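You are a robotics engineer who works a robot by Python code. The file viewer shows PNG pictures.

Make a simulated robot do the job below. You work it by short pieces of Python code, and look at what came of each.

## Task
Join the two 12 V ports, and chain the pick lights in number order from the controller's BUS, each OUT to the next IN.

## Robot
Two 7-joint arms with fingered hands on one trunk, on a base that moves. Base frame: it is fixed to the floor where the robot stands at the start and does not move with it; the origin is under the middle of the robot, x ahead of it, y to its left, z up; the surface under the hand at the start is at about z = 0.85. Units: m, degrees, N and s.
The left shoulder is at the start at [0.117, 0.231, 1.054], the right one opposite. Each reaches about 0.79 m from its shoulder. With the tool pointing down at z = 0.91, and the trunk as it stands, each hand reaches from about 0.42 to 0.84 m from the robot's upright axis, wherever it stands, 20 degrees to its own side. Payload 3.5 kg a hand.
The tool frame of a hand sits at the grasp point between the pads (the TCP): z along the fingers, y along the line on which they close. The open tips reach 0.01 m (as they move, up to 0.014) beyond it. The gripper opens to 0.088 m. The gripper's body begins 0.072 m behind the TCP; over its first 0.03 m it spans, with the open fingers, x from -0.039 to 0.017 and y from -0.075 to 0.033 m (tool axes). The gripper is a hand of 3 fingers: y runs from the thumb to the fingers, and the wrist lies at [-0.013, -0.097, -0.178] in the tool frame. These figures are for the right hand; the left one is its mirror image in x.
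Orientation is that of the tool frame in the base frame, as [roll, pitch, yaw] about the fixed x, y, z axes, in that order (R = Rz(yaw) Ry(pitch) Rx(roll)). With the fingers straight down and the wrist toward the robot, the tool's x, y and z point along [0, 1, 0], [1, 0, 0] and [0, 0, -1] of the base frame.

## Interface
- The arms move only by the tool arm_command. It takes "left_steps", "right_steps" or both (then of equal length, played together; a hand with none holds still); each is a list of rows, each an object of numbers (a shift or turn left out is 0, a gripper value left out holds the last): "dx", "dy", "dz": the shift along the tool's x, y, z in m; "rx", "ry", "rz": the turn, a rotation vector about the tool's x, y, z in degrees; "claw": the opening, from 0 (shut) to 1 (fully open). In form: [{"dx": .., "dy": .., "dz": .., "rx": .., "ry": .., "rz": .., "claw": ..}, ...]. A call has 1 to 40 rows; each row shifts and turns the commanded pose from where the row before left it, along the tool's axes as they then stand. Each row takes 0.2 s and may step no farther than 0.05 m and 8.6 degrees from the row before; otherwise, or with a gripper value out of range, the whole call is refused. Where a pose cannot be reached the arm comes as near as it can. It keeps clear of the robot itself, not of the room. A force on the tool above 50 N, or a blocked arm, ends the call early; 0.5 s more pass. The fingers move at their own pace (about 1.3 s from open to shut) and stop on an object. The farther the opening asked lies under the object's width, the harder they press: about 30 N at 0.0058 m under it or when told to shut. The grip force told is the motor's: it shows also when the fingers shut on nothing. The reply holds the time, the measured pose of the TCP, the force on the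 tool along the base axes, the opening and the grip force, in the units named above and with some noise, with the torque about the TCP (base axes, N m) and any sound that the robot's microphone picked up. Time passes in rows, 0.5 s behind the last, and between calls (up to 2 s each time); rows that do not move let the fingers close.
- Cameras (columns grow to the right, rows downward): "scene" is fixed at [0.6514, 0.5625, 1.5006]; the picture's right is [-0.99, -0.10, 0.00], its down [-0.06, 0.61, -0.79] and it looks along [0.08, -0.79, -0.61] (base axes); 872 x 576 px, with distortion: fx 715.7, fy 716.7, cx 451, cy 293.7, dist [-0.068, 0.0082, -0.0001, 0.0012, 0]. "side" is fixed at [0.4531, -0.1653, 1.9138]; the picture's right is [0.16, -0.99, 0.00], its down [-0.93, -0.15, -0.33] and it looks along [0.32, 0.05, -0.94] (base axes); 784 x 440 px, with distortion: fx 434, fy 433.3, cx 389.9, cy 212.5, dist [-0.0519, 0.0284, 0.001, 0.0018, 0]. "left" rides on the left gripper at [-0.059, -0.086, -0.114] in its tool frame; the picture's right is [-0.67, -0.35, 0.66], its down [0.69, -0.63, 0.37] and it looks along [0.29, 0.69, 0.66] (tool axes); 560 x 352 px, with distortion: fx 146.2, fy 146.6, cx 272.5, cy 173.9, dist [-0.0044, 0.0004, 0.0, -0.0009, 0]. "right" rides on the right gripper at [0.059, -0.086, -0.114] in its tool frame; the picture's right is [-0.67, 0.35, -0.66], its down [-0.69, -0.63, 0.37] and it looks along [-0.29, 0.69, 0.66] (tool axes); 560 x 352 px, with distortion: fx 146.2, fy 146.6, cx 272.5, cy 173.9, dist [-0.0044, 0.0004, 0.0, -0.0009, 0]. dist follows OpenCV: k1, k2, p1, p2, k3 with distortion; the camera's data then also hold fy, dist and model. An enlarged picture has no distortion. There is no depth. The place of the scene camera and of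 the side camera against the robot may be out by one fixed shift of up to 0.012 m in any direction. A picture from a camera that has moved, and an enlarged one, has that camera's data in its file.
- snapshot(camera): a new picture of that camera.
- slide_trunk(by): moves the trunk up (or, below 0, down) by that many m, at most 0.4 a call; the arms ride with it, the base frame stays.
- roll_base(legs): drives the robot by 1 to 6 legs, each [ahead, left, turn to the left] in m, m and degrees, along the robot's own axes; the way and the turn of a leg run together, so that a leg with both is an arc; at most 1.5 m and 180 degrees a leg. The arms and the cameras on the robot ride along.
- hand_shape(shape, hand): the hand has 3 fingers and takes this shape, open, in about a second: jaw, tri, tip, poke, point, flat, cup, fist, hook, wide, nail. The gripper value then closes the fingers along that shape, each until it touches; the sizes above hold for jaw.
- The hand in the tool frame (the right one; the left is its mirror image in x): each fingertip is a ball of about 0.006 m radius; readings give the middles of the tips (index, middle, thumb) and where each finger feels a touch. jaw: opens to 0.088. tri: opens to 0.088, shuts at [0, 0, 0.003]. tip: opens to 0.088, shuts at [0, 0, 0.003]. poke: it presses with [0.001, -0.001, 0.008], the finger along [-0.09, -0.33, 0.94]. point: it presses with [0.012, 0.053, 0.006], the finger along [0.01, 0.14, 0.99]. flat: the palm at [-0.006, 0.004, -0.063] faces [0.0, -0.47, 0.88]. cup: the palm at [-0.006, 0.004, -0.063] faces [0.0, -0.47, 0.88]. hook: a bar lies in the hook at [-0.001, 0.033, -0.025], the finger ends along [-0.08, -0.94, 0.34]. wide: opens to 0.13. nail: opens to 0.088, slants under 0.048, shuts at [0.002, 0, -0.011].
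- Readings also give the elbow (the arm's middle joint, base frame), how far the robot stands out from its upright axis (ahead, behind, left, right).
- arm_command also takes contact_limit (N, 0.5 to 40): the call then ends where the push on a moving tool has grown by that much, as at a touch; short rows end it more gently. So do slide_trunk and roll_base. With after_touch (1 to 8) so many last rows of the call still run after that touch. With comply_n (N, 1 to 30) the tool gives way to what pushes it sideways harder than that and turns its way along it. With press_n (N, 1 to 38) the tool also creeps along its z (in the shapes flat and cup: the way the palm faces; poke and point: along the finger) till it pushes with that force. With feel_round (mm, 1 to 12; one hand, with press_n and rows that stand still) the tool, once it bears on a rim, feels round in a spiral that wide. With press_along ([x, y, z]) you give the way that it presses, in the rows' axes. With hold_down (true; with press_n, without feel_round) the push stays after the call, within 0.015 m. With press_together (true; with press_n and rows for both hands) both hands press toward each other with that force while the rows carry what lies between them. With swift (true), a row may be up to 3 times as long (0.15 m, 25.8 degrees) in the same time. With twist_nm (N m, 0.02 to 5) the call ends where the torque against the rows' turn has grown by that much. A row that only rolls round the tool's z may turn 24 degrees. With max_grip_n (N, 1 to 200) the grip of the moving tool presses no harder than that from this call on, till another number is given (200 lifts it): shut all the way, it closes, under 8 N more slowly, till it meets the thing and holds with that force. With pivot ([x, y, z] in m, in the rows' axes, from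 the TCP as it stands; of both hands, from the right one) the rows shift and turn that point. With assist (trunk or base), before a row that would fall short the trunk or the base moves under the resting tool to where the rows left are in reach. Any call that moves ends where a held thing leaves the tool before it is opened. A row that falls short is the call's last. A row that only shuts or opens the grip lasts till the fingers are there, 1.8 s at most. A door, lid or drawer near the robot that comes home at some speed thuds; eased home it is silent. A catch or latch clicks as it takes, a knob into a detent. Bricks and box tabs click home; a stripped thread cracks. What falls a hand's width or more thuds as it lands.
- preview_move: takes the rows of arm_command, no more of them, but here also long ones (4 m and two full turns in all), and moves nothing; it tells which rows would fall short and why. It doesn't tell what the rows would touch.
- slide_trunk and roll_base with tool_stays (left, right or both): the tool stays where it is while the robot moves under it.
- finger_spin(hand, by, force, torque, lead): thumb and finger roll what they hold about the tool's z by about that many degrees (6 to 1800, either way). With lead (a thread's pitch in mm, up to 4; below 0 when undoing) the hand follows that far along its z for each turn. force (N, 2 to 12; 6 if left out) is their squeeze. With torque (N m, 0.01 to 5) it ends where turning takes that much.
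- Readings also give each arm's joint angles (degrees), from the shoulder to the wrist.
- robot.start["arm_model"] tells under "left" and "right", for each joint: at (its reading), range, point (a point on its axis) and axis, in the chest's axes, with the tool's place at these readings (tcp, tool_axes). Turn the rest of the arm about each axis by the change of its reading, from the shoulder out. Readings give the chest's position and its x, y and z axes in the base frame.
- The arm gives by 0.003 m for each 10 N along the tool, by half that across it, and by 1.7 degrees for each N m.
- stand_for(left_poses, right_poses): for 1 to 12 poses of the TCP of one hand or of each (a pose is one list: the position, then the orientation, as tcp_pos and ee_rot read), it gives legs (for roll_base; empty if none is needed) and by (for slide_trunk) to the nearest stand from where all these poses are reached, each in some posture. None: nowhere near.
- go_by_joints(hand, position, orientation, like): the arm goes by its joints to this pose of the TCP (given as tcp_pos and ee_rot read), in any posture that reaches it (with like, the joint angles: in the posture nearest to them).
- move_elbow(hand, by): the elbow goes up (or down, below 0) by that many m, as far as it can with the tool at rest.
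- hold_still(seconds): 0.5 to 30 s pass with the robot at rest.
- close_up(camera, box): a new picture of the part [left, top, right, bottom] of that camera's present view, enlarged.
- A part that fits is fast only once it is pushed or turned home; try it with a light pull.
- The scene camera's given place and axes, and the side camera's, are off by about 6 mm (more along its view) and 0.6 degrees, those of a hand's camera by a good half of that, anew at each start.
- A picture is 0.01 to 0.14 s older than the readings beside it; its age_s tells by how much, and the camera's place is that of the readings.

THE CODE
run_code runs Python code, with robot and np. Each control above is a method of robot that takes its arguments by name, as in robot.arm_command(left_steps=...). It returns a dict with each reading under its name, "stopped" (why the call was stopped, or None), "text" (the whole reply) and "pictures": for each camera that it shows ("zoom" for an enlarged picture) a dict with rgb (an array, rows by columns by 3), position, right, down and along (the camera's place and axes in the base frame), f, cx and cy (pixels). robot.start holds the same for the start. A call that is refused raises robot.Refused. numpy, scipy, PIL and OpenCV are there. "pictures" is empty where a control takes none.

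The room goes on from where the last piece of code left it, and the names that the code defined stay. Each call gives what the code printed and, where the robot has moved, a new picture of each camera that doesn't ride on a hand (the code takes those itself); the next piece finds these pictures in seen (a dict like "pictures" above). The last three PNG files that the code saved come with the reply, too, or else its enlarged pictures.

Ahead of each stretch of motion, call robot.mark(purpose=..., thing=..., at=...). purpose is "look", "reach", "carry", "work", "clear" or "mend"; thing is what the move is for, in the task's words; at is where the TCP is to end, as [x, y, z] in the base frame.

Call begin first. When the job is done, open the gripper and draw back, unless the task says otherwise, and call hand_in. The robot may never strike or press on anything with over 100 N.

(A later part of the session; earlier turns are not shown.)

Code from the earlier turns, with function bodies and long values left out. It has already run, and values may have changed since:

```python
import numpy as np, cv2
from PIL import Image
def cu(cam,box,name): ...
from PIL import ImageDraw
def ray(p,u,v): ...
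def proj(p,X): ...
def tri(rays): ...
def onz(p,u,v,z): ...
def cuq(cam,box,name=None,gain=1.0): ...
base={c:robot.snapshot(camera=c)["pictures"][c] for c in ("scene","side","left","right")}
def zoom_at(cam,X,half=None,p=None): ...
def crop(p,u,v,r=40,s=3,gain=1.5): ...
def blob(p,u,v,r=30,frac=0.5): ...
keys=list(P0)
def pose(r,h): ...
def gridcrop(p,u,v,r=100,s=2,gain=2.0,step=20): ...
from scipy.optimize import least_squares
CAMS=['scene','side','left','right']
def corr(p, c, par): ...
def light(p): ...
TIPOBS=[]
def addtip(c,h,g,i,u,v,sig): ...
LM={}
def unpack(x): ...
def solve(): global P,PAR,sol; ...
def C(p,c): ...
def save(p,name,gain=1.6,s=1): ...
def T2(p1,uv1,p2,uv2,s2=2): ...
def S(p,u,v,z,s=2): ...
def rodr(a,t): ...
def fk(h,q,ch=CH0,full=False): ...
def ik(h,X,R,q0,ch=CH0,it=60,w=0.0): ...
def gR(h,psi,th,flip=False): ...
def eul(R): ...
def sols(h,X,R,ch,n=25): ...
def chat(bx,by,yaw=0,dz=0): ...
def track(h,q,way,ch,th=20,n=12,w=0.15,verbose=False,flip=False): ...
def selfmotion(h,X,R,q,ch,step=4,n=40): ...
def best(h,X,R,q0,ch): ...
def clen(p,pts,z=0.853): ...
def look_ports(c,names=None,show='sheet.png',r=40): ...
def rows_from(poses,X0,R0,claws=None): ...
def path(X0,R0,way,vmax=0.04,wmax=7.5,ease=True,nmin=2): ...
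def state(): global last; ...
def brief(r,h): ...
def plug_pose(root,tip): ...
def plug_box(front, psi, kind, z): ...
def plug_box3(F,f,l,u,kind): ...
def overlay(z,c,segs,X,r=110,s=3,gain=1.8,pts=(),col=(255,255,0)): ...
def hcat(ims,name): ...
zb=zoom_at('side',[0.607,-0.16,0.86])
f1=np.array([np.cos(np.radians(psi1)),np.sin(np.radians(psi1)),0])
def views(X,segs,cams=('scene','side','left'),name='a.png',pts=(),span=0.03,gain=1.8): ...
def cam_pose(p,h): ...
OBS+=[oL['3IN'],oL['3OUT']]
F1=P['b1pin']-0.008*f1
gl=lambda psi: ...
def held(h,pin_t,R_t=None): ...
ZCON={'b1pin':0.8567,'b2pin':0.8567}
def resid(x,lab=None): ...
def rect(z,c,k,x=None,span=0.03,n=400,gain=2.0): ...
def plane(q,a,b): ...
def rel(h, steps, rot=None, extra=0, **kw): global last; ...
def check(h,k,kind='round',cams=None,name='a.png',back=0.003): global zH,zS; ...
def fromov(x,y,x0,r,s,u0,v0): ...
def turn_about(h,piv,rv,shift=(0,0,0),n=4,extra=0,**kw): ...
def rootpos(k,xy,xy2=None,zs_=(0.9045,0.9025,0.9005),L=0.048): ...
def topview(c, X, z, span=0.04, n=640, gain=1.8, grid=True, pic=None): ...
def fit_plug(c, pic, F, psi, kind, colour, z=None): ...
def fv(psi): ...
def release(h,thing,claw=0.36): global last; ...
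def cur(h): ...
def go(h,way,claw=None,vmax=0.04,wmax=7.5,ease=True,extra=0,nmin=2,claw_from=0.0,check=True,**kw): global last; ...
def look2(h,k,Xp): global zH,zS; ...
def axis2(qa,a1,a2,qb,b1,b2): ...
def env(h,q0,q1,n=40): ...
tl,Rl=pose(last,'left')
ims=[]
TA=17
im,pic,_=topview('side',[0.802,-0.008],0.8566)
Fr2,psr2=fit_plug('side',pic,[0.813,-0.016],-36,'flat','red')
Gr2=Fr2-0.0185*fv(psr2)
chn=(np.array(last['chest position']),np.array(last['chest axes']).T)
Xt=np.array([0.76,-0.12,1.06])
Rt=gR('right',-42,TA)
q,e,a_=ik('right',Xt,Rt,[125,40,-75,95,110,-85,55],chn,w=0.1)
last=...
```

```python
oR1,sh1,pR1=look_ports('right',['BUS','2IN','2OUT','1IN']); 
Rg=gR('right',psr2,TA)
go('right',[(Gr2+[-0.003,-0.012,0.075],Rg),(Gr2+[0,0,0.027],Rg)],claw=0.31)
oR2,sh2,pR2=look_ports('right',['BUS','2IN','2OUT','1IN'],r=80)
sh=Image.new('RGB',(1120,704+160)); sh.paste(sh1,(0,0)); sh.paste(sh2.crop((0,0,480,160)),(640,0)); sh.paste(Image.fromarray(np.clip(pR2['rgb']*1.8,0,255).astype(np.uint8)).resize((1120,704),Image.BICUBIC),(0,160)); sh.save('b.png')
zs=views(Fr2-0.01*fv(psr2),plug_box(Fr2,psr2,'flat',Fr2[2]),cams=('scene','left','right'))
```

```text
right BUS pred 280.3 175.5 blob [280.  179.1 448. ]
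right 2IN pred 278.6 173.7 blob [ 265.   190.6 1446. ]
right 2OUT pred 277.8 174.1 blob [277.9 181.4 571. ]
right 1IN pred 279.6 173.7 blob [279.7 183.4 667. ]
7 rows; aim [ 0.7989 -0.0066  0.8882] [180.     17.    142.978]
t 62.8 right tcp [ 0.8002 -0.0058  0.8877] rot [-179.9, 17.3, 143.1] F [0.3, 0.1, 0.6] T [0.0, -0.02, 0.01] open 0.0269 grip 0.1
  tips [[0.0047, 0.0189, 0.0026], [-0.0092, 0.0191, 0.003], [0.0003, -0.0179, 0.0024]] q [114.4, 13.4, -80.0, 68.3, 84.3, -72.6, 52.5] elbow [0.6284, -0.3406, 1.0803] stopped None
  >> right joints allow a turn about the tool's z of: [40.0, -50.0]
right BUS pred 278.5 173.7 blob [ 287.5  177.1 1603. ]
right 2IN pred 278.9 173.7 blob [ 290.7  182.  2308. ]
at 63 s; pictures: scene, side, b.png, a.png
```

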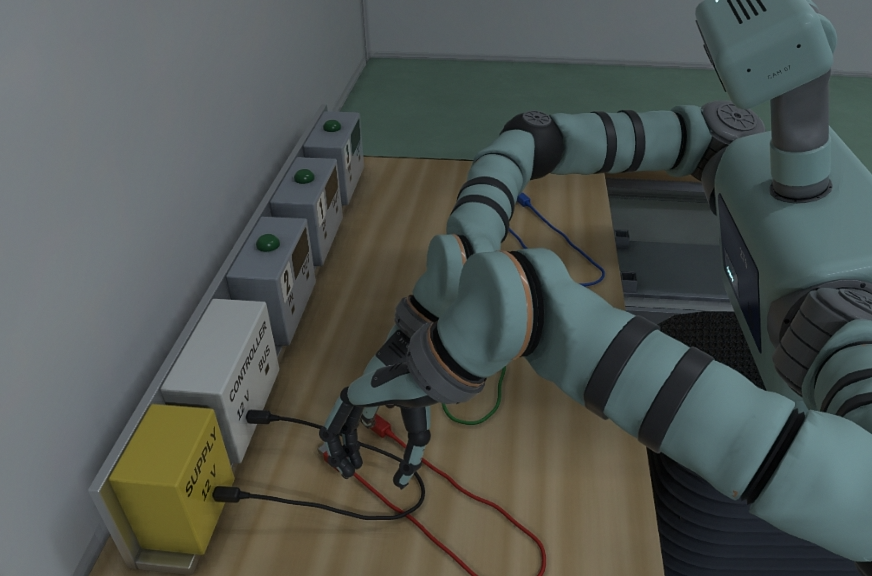

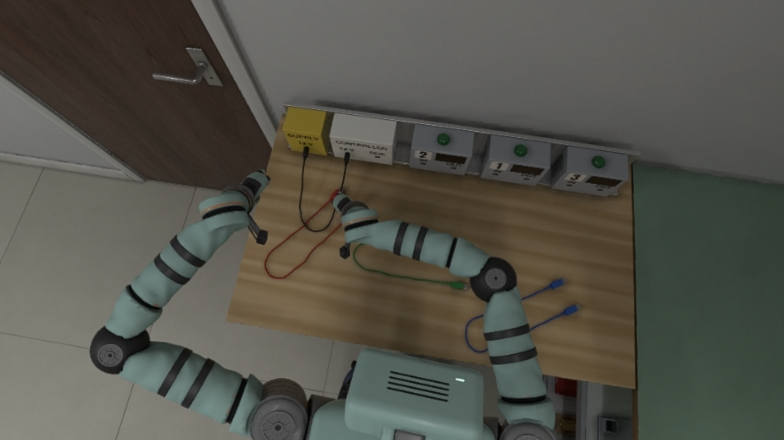

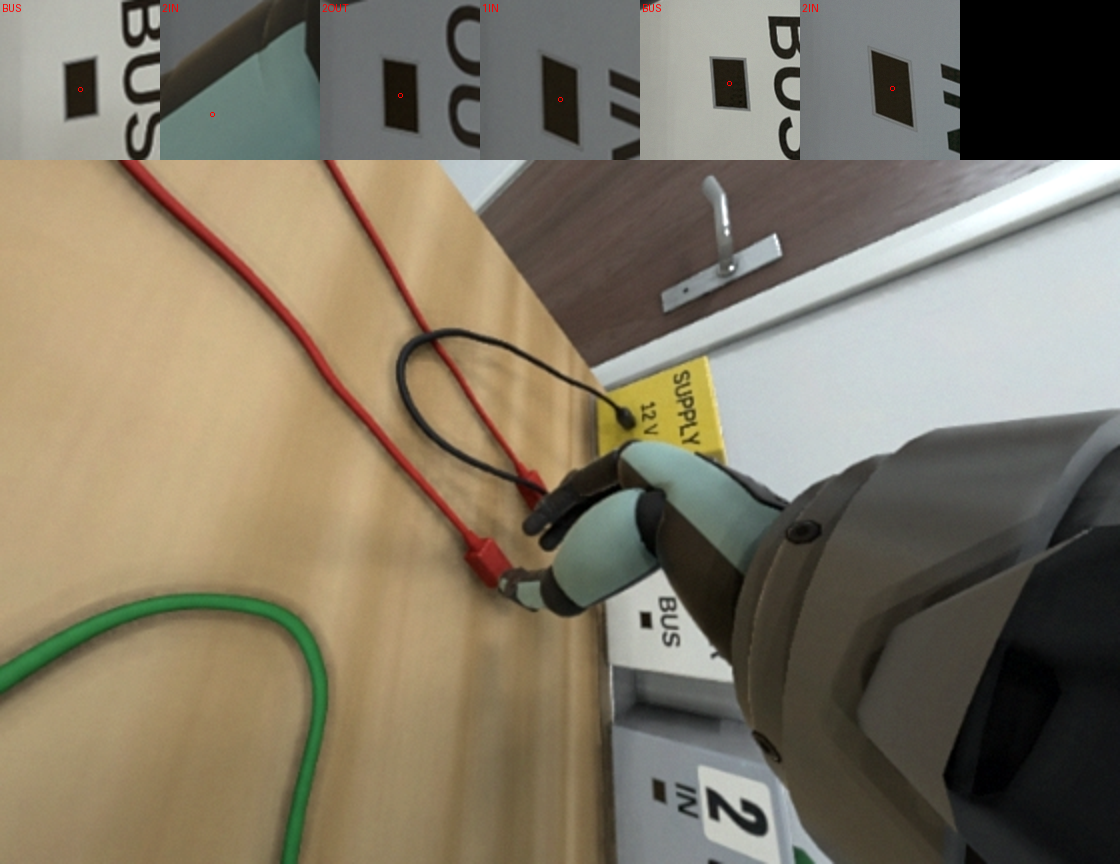

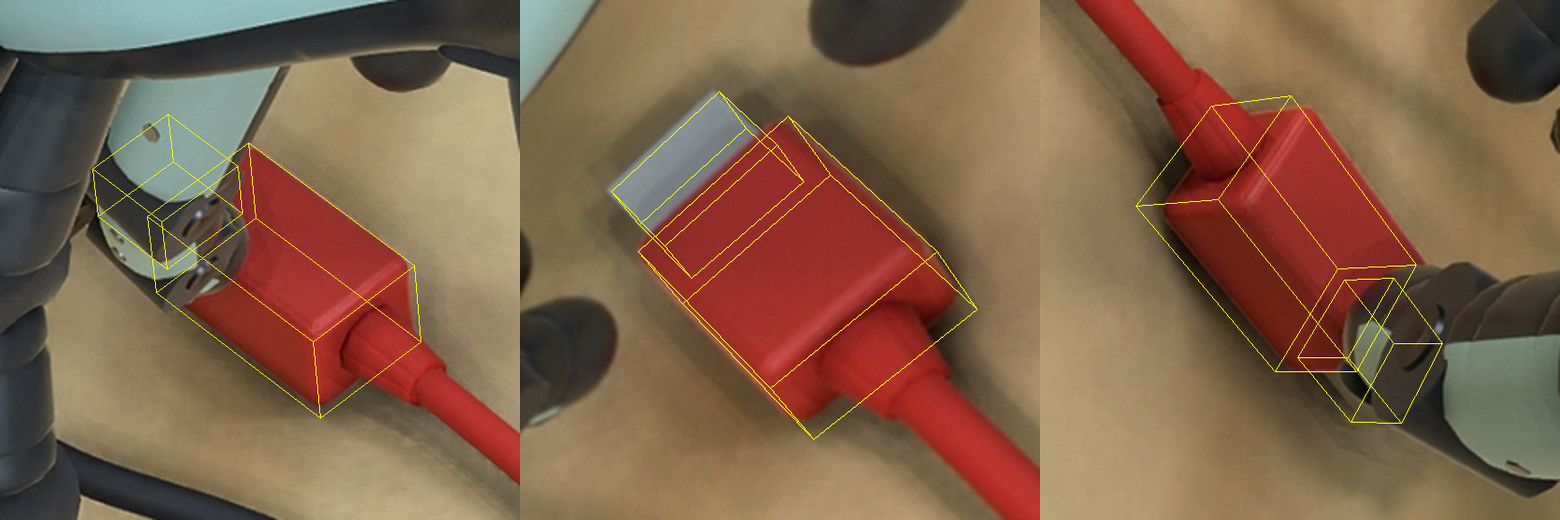

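```python
OBS+=[oR1['BUS'],oR1['2OUT'],oR1['1IN'],oR2['BUS'],oR2['2IN']]
def vkey(c,z): return (c,)+tuple(np.round(z['position'],4))
def solve():
    global PAR,P,sol,VOFF
    vk=sorted({vkey(o[0],o[2]) for o in OBS if o[0] in('left','right')}); vi={k:i for i,k in enumerate(vk)}
    n0=41+3*len(LM)
    def res(x,lab=None):
        par,P=unpack(x); vo=x[n0:].reshape(-1,3); r=[]
        for c in CAMS:
            s=1.0 if c in('scene','side') else 0.55
            r+=list(par[c][:3]/(np.array([.004,.004,.008])*s))+list(par[c][3:]/(np.radians(.45)*s))
        r+=list(par['shift']/0.006)+list(par['tipoff']/0.0015)+list(vo.ravel()/0.0007)
        for c,k,z,u,v in OBS:
            q=corr(z,c,par)
            if c in('left','right'): q['position']=q['position']+vo[vi[vkey(c,z)]]
            d=(P[k]-q['position'])@q['along']
            sig=np.hypot(0.4,z['f']*(0.00012+(0.0004 if k in LM else 0))/d)
            e=(proj(q,P[k])[0]-[u,v]); r+=list(e/sig)
            if lab is not None: lab.append((c,k,(e*d/z['f']*1000).round(2)))
        for c,z,X,o,tz,u,v,sg in TIPOBS:
            q=corr(z,c,par); X=X+o*par['tipoff'][0]+tz*par['tipoff'][1]; d=(X-q['position'])@q['along']
            e=(proj(q,X)[0]-[u,v])*d/z['f']; r+=list(e/sg/1.5)
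            if lab is not None: lab.append((c,'tip',(e*1000).round(2)))
        r+=[(P[k][2]-z)/0.0004 for k,z in ZCON.items()]
        return np.array(r)
    x=np.r_[np.zeros(29),0.948,0.902,0,[P[k][1] for k in keys],np.ravel([LM[k] for k in LM]),np.zeros(3*len(vk))]
    sol=least_squares(res,x,x_scale=0.01)
    PAR,P=unpack(sol.x); VOFF={k:sol.x[n0:].reshape(-1,3)[i] for k,i in vi.items()}
    sd=np.sqrt(np.diag(np.linalg.inv(sol.jac.T@sol.jac)))
    print('chi2',round(2*sol.cost,1),len(sol.fun)-len(x))
    for c in CAMS: print(c,(PAR[c][:3]*1000).round(1),np.degrees(PAR[c][3:]).round(2))
    print('shift',PAR['shift'],'yaw',np.degrees(PAR['yaw']).round(2),'sd x z yaw y',sd[29:34])
    print({k:P[k].round(4).tolist() for k in P}); print('view offsets mm',[(k[0][0],(v*1000).round(1).tolist()) for k,v in VOFF.items()])
    lab=[];res(sol.x,lab); print([(l[0][:2],l[1],l[2].tolist()) for l in lab if np.abs(l[2]).max()>0.4])
solve()
Fr2,psr2=fit_plug('side',pic,Fr2,psr2,'flat','red'); print(Fr2,psr2)
zs=views(Fr2-0.01*fv(psr2),plug_box(Fr2,psr2,'flat',Fr2[2]),cams=('scene','left','right'))
```

```text
chi2 47.4 122
scene [ 0.1 -0.7 -6.9] [ 0.31 -0.21  0.35]
side [-1.8 -1.  -5.8] [-0.18  0.24  0.11]
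left [0.4 1.4 0.7] [ 0.12  0.03 -0.24]
right [ 3.1  5.5 -2.2] [ 0.32 -0.    0.05]
shift [-0.0001  0.0063  0.0073] yaw 0.12 sd x z yaw y [0.0007 0.0009 0.0013 0.0006 0.0006]
{'S12': [0.9475, 0.142, 0.9027], 'C12': [0.9478, 0.0322, 0.9027], 'BUS': [0.9479, -0.0477, 0.9027], '2IN': [0.9482, -0.1676, 0.9027], '2OUT': [0.9484, -0.2475, 0.9027], '1IN': [0.9486, -0.3574, 0.9027], '1OUT': [0.9488, -0.4374, 0.9027], '3IN': [0.949, -0.5473, 0.9027], '3OUT': [0.9492, -0.6275, 0.9027], 'b1pin': [0.5975, -0.1985, 0.8568], 'b2pin': [0.5747, -0.1301, 0.8567]}
view offsets mm [('l', [0.3, 0.1, 0.3]), ('l', [-0.1, 0.6, -0.8]), ('l', [0.1, -0.9, 0.1]), ('l', [-0.5, 0.5, 0.3]), ('r', [0.0, -0.3, 0.1]), ('r', [-1.3, -0.3, -0.0]), ('r', [1.0, 1.0, 0.5]), ('r', [-0.3, -0.3, -0.5])]
[('sc', 'tip', [0.44, 0.53]), ('sc', 'tip', [-0.01, 0.75]), ('sc', 'tip', [3.04, -1.35]), ('si', 'tip', [-0.14, 0.54]), ('si', 'tip', [-1.48, -0.48]), ('si', 'tip', [-1.77, -0.19]), ('si', 'tip', [-0.2, -2.39]), ('le', 'tip', [0.22, 1.35])]
[ 0.8136 -0.0181  0.8566] -37.20081946674567
at 63 s; pictures: a.png
```

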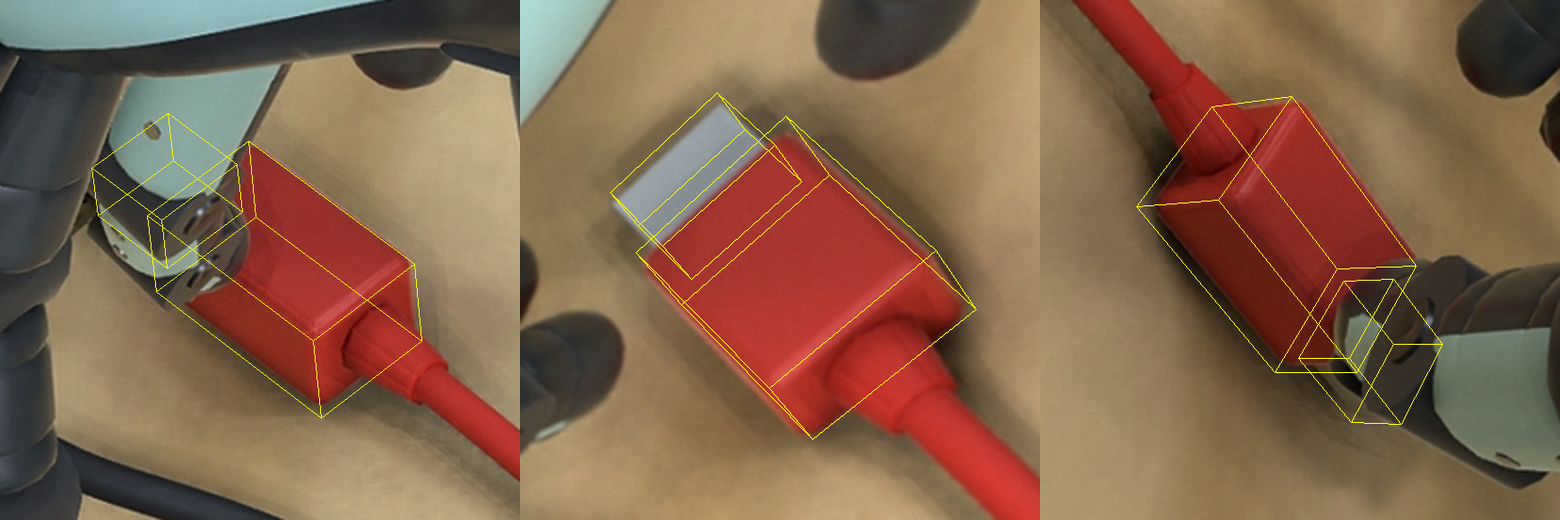

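```python
def grasp(h,F,psi,th,back=0.0185,z=0.8612,claw=None,flip=False):
    global last
    G=F-back*fv(psi); G[2]=z
    r=go(h,[(G,gR(h,psi,th,flip))],claw=claw,vmax=0.008,ease=False,contact_limit=3)
    if r and last['stopped'] is None:
        last=robot.arm_command(**{h+'_steps':[dict(claw=0.0)]},max_grip_n=25); brief(last,h)
grasp('right',Fr2,psr2,TA)
zs=views(Fr2-0.01*fv(psr2),plug_box(Fr2,psr2,'flat',Fr2[2]),cams=('scene','left','right'))
```

```text
4 rows; aim [ 0.7989 -0.0069  0.8612] [180.      17.     142.7992]
t 64.2 right tcp [ 0.7973 -0.0075  0.862 ] rot [-179.8, 16.7, 143.0] F [0.5, 0.4, 0.1] T [-0.02, 0.0, -0.05] open 0.0268 grip 0.2
  tips [[0.0051, 0.0198, 0.0037], [-0.0092, 0.0191, 0.003], [0.0001, -0.02, 0.0025]] q [111.8, 12.9, -81.0, 68.7, 81.3, -70.5, 53.3] elbow [0.6303, -0.3416, 1.0653] stopped None
  >> right joints allow a turn about the tool's z of: [50.0, -50.0]
t 65.3 right tcp [ 0.7972 -0.0074  0.8619] rot [-179.8, 16.6, 143.0] F [0.7, -0.7, 0.3] T [0.02, -0.01, 0.02] open 0.0129 grip 24.9
  tips [[0.0054, 0.012, 0.0025], [-0.0088, 0.012, 0.0028], [-0.0004, -0.0116, 0.0022]] q [111.8, 12.9, -81.1, 68.7, 81.3, -70.5, 53.3] elbow [0.6303, -0.3416, 1.0653] stopped None
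  >> left_mean force: [0.17, -0.05, -0.11]
  >> right_mean force: [0.01, 0.21, 0.05]
  >> right_touch: [[0.0047, 0.0084, 0.0033], [-0.0089, 0.008, 0.0036], [-0.0004, -0.0077, 0.0017]]
  >> right joints allow a turn about the tool's z of: [50.0, -50.0]
at 65 s; pictures: scene, side, a.png
```

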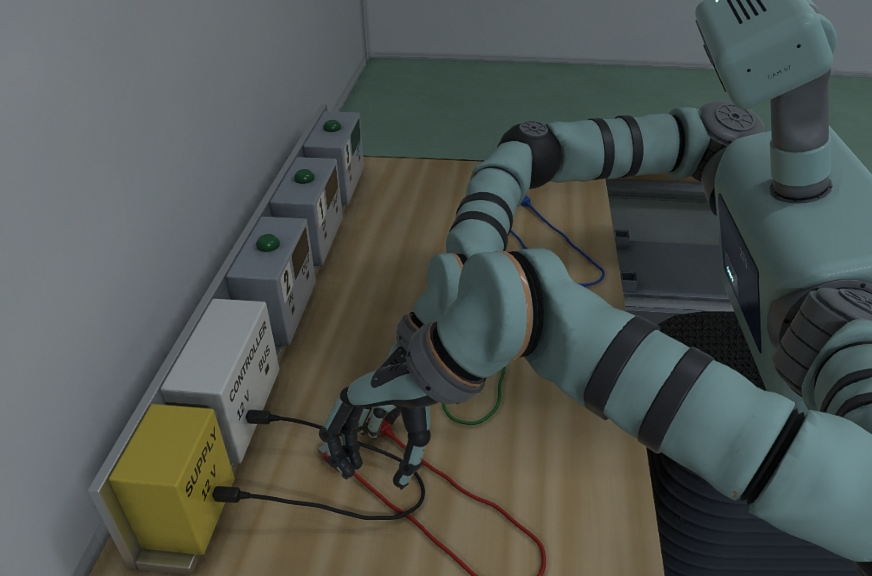

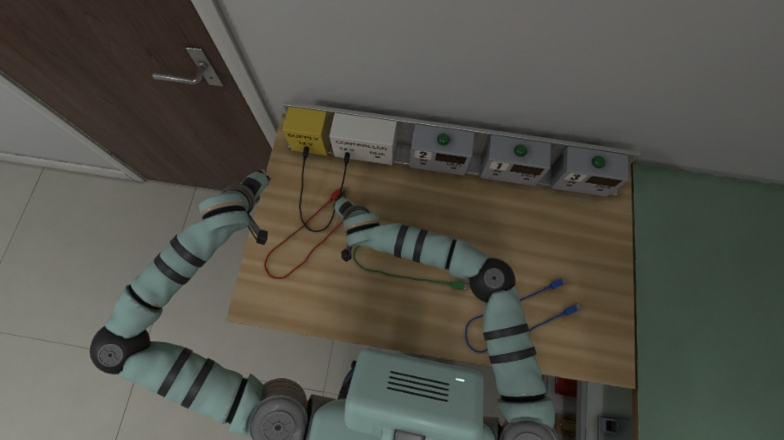

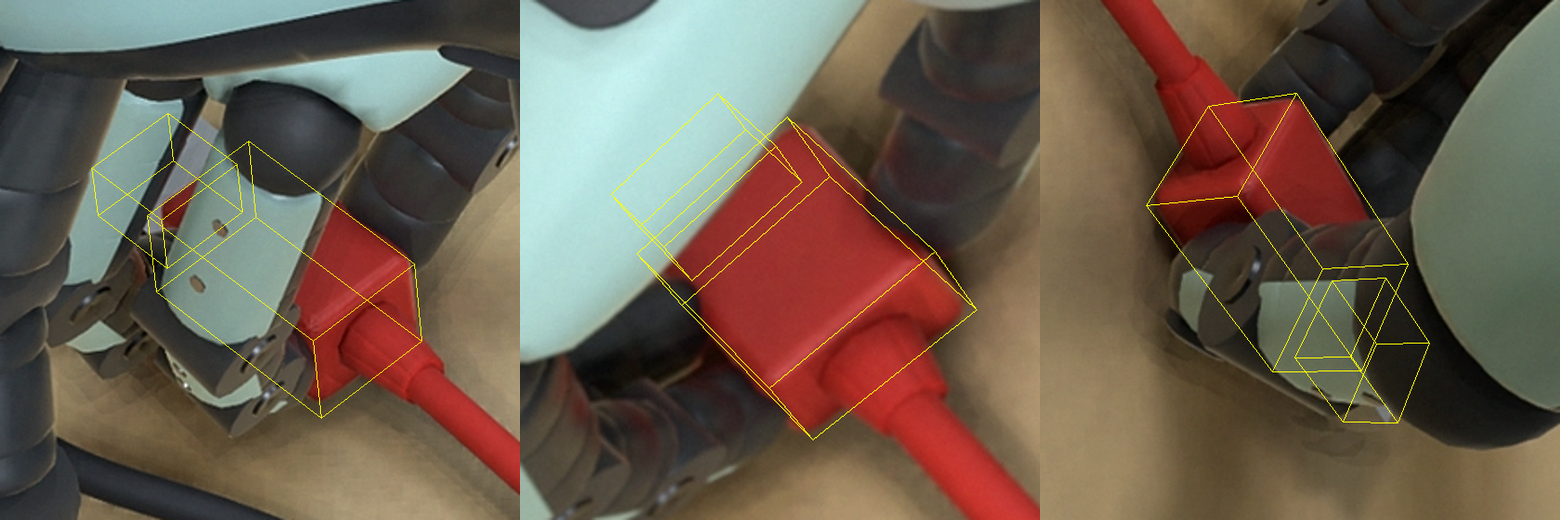

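```python
tr,Rr=pose(last,'right'); tr=(tr+cur('right')[0])/2
F_t=Rr.T@(Fr2-tr); print('front in tool',F_t)
gr=lambda psi:gR('right',psi,TA)
robot.mark(purpose="carry",thing="red cable to light 1 IN, drawing it free of the black cable",at=[0.90,-0.357,0.907])
go('right',[(tr+[0.003,-0.006,0.04],gr(psr2)),([0.84,-0.13,0.99],gr(-42)),([0.85,-0.32,0.99],gr(-50)),([0.845,-0.50,0.95],gr(-50))],vmax=0.03)
im,pic,_=topview('side',[0.75,-0.15],0.857,span=0.32,n=880); im.save('a.png')
```

```text
front in tool [-0.0173  0.0005  0.0102]
21 rows; aim [ 0.845 -0.5    0.95 ] [180.  17. 130.]
t 70.7 right tcp [ 0.8453 -0.5013  0.9496] rot [179.7, 16.9, 129.9] F [0.6, 0.0, -0.1] T [-0.01, -0.02, 0.01] open 0.0098 grip 24.8
  tips [[0.0053, 0.0106, 0.0031], [-0.0077, 0.0113, 0.0025], [0.0016, -0.0111, 0.0021]] q [94.5, 88.9, -69.0, 102.5, 103.3, -62.9, 15.5] elbow [0.5002, -0.6915, 1.113] stopped None
  >> right_touch: [[0.0053, 0.0096, 0.0035], [-0.0082, 0.0083, 0.0029], [0.0018, -0.0078, 0.0014]]
  >> right joints allow a turn about the tool's z of: [100.0, -90.0]
at 71 s; pictures: scene, side, a.png
```

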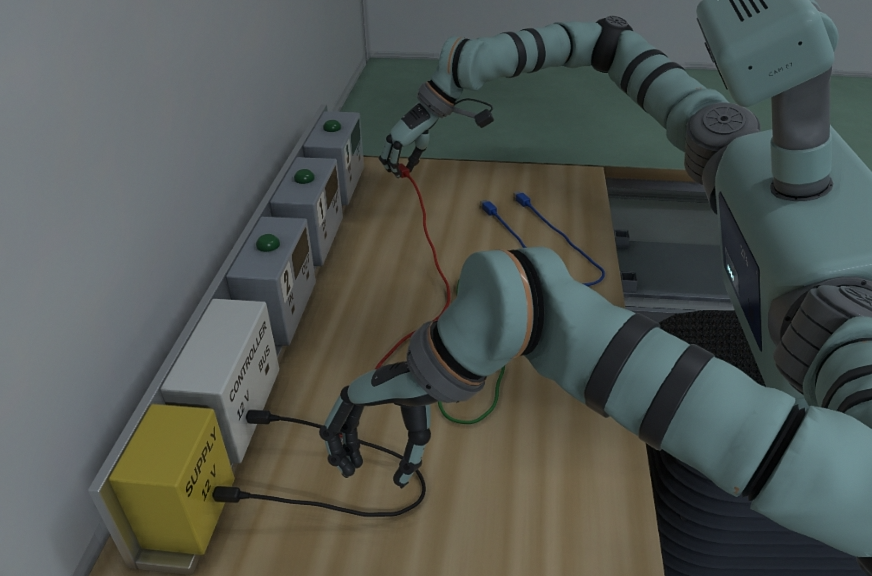

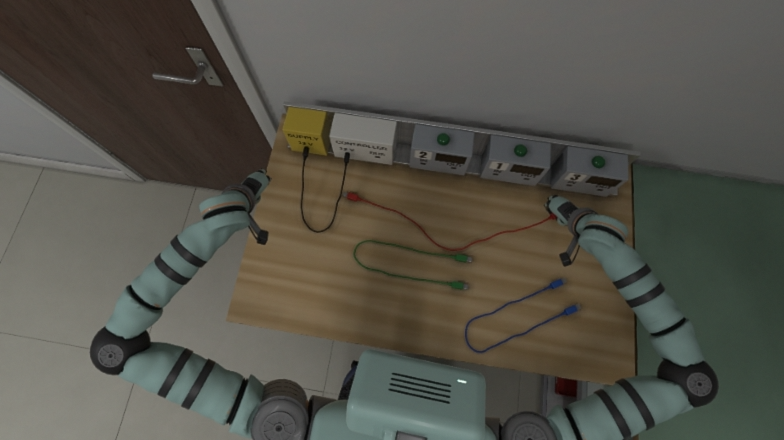

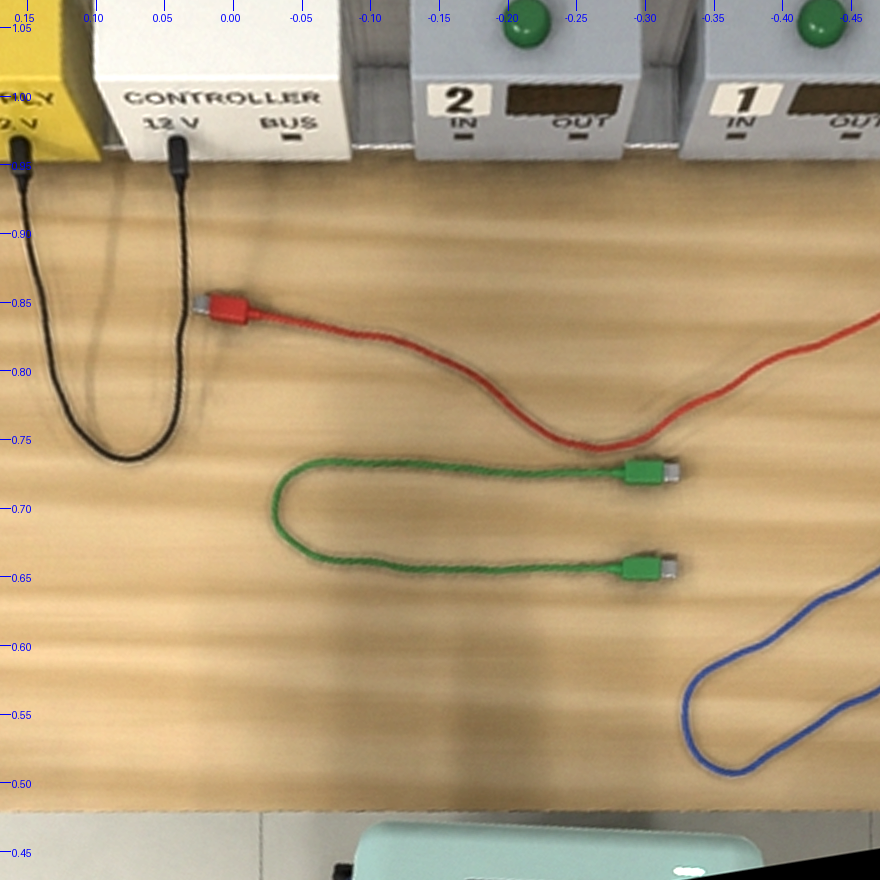

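```python
im,pic,_=topview('side',[0.845,0.0],0.8566)
Fr1,psr1=fit_plug('side',pic,[0.847,0.016],82,'flat','red'); print(Fr1,psr1)
hcat([im,overlay(pic,'side',plug_box(Fr1,psr1,'flat',Fr1[2]),Fr1-0.01*fv(psr1),80,4)],'b.png')
gA=lambda psi:gR('left',psi,TA)
Gr1=Fr1-0.0185*fv(psr1); Gr1[2]=0.8612
assert abs(psr1-82)<8
robot.mark(purpose="reach",thing="red cable, second plug",at=[float(v) for v in Gr1])
go('left',[(Gr1+[-0.008,0.008,0.09],gA(psr1)),(Gr1+[0,0,0.027],gA(psr1))],claw=0.31)
zs=views(Fr1-0.01*fv(psr1),plug_box(Fr1,psr1,'flat',Fr1[2]),cams=('scene','left','right'))
```

```text
[0.8463 0.0164 0.8566] 81.04879842640736
9 rows; aim [ 0.8434 -0.0019  0.8882] [180.     -17.      81.0488]
t 73.6 left tcp [ 0.8419 -0.002   0.8866] rot [-179.6, -17.1, 80.7] F [0.0, -0.5, -0.2] T [0.0, -0.04, 0.0] open 0.0256 grip 0.1
  tips [[-0.0057, 0.0196, 0.0036], [0.0084, 0.0196, 0.0028], [0.0007, -0.0197, 0.0035]] q [114.7, 61.7, -96.2, 101.7, 84.4, -76.9, 79.3] elbow [0.5667, 0.192, 1.1393] stopped None
  >> right_touch: [[0.0056, 0.0083, 0.0027], [-0.0076, 0.0071, 0.0027], [0.0009, -0.0079, 0.002]]
  >> left joints allow a turn about the tool's z of: [120.0, -100.0]
at 74 s; pictures: scene, side, b.png, a.png
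```

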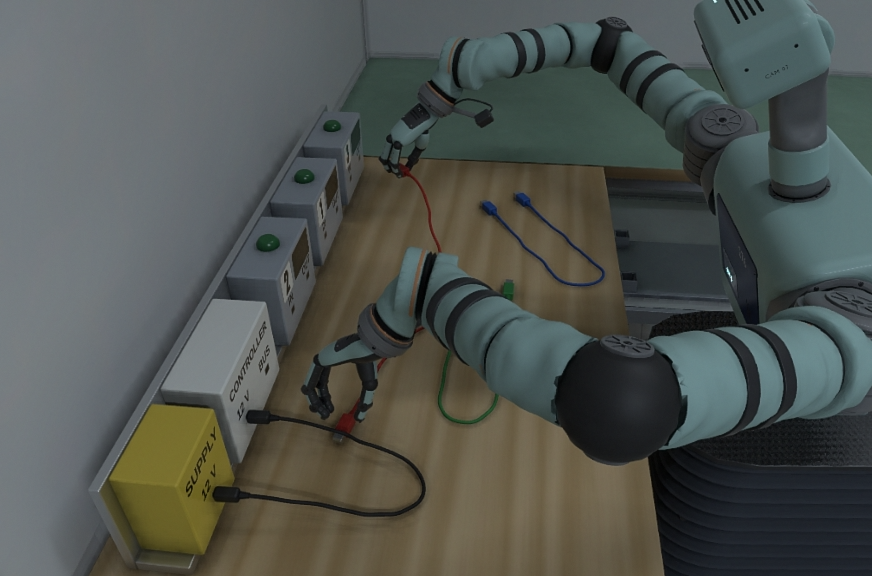

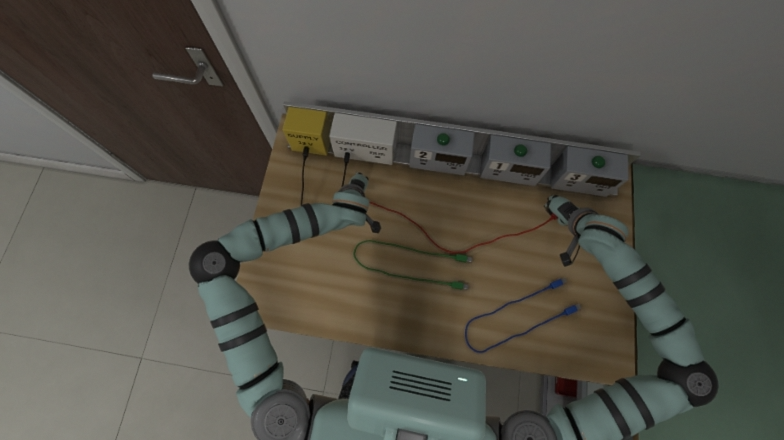

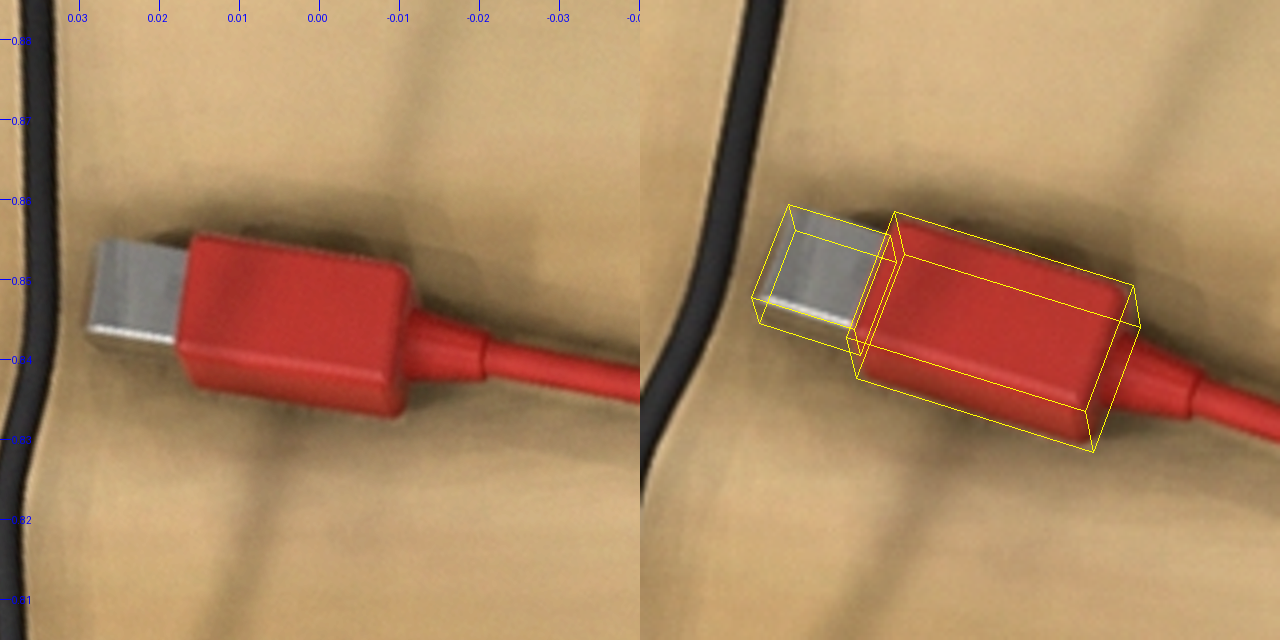

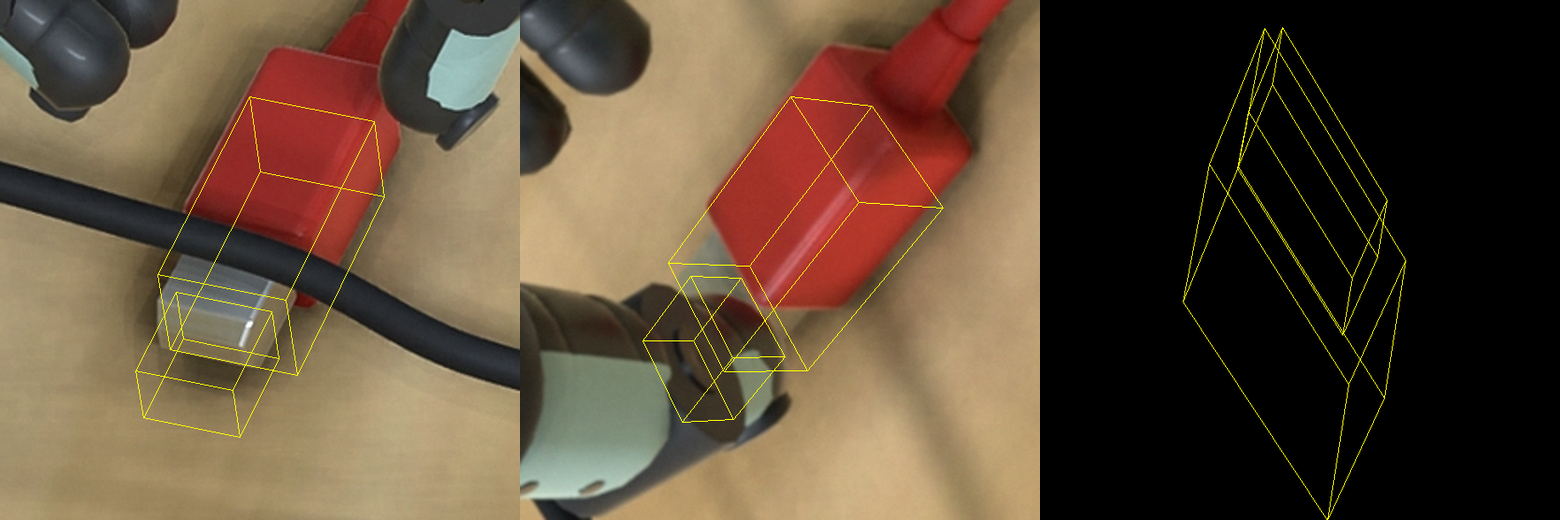

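```python
g0=Fr1-0.009*fv(psr1)
Fa,pa=fit_plug('left',zs['left'],g0,psr1,'flat','red'); Fb,pb=fit_plug('scene',zs['scene'],g0,psr1,'flat','red'); print(Fa,pa,Fb,pb)
hcat([overlay(zs['left'],'left',plug_box(Fa,pa,'flat',Fa[2]),Fa-0.01*fv(pa),130,2),overlay(zs['scene'],'scene',plug_box(Fb,pb,'flat',Fb[2]),Fb-0.01*fv(pb),130,2)],'b.png')
```

```text
[0.8464 0.0078 0.8566] 79.31272933987734 [ 0.8449 -0.0014  0.8566] 78.43563475677439
at 74 s; pictures: b.png
```

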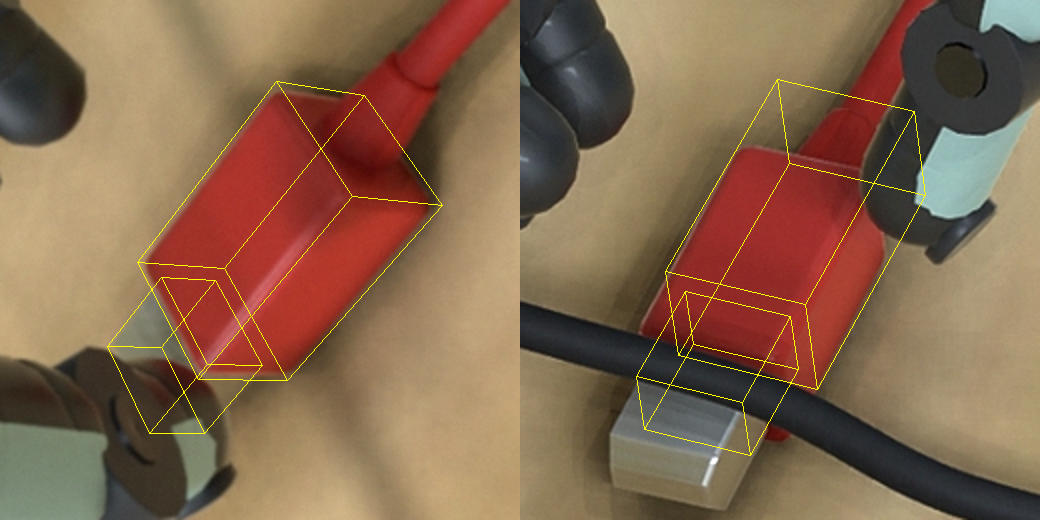

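```python
Fr1,psr1=Fa+[-0.0004,0,0],pa
G=Fr1-0.0185*fv(psr1); G[2]=0.8614
robot.mark(purpose="reach",thing="red cable, second plug",at=[float(v) for v in G])
go('left',[(G+[0,0,0.014],gA(psr1)),(G,gA(psr1))],vmax=0.009,ease=False,contact_limit=3)
zs=views(Fr1-0.01*fv(psr1),plug_box(Fr1,psr1,'flat',Fr1[2]),cams=('scene','left'),name='b.png')
```

```text
4 rows; aim [ 0.8426 -0.0104  0.8614] [180.     -17.      79.3127]
t 75.6 left tcp [ 0.8436 -0.0098  0.8618] rot [-180.0, -17.1, 79.4] F [0.5, -0.6, 0.3] T [-0.02, -0.03, 0.02] open 0.0256 grip 0.0
  tips [[-0.0057, 0.0196, 0.0036], [0.0084, 0.0196, 0.0028], [0.0007, -0.0197, 0.0035]] q [111.9, 60.1, -96.4, 101.7, 80.0, -74.7, 80.3] elbow [0.5691, 0.1887, 1.1209] stopped None
  >> left_touch: [[-0.0077, 0.021, 0.0101], -, -]
  >> right_touch: [[0.0069, 0.0076, 0.0032], [-0.0095, 0.0092, 0.004], [0.0001, -0.0067, 0.0023]]
  >> left joints allow a turn about the tool's z of: [120.0, -100.0]
at 76 s; pictures: scene, side, b.png
```

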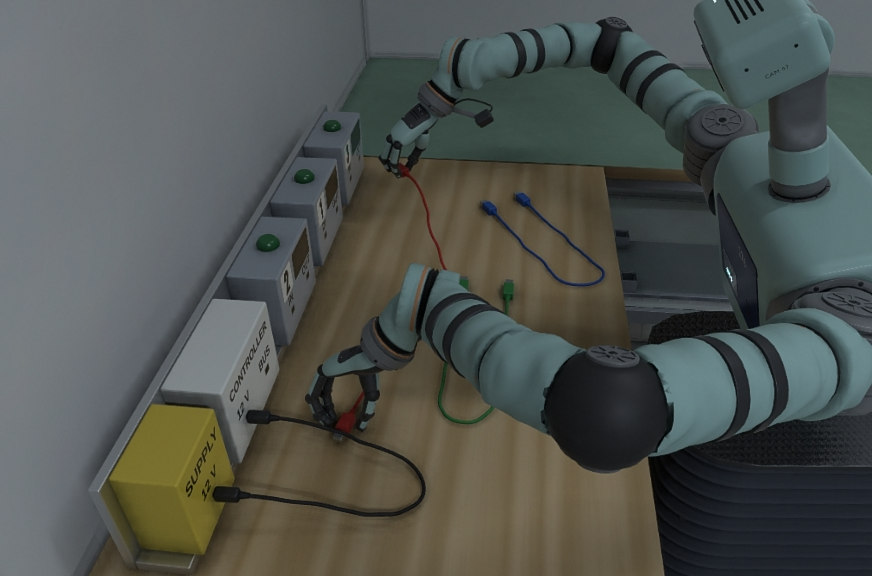

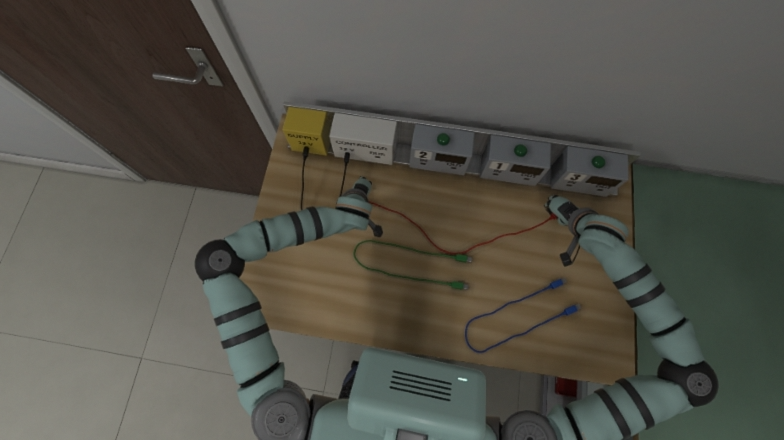

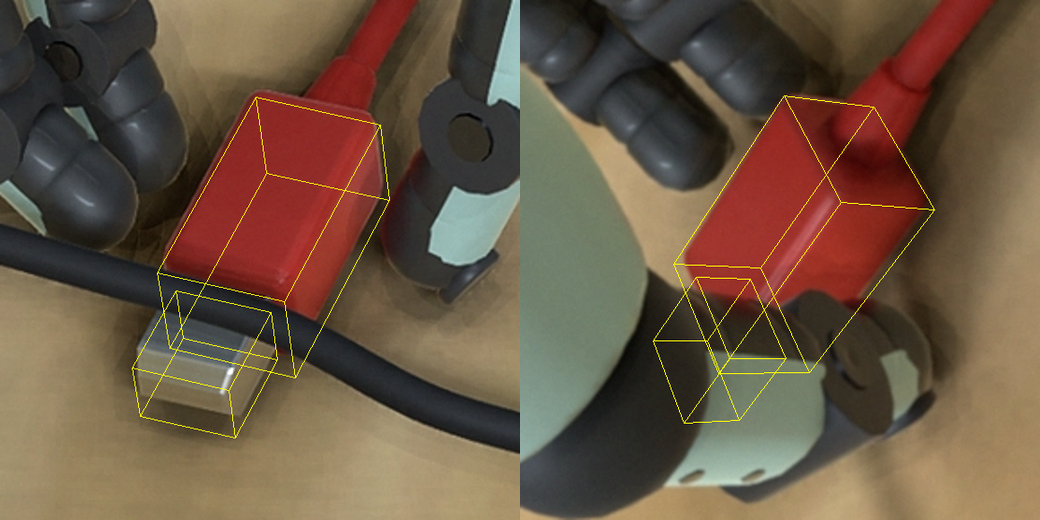

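```python
tl,Rl=pose(last,'left'); v=Rl.T@(-0.0022*fv(psr1))
last=robot.arm_command(left_steps=[dict(dx=float(v[0]),dy=float(v[1]),dz=float(v[2]),claw=0.24),dict(claw=0.0)],max_grip_n=25); brief(last,'left')
zs=views(Fr1-0.01*fv(psr1),plug_box(Fr1,psr1,'flat',Fr1[2]),cams=('scene','left'),name='b.png')
im,pic,_=topview('side',[0.75,-0.25],0.857,span=0.2,n=700); im.save('a.png')
```

```text
t 76.6 left tcp [ 0.842  -0.0113  0.8617] rot [-180.0, -17.1, 79.4] F [0.2, -0.1, 0.8] T [0.0, -0.02, 0.0] open 0.0176 grip 25.0
  tips [[-0.0031, 0.0131, 0.0007], [0.0095, 0.014, 0.0022], [0.0005, -0.0096, -0.0001]] q [111.9, 59.8, -96.4, 101.7, 80.0, -75.0, 80.7] elbow [0.5712, 0.187, 1.12] stopped None
  >> left_touch: [[-0.0043, 0.0109, 0.0025], [0.0092, 0.0112, 0.0018], [-0.0005, -0.0047, 0.0016]]
  >> right_touch: [[0.0066, 0.0082, 0.003], [-0.0095, 0.0093, 0.0045], [-0.0001, -0.0076, 0.0008]]
  >> left joints allow a turn about the tool's z of: [120.0, -100.0]
at 77 s; pictures: scene, side, b.png, a.png
```

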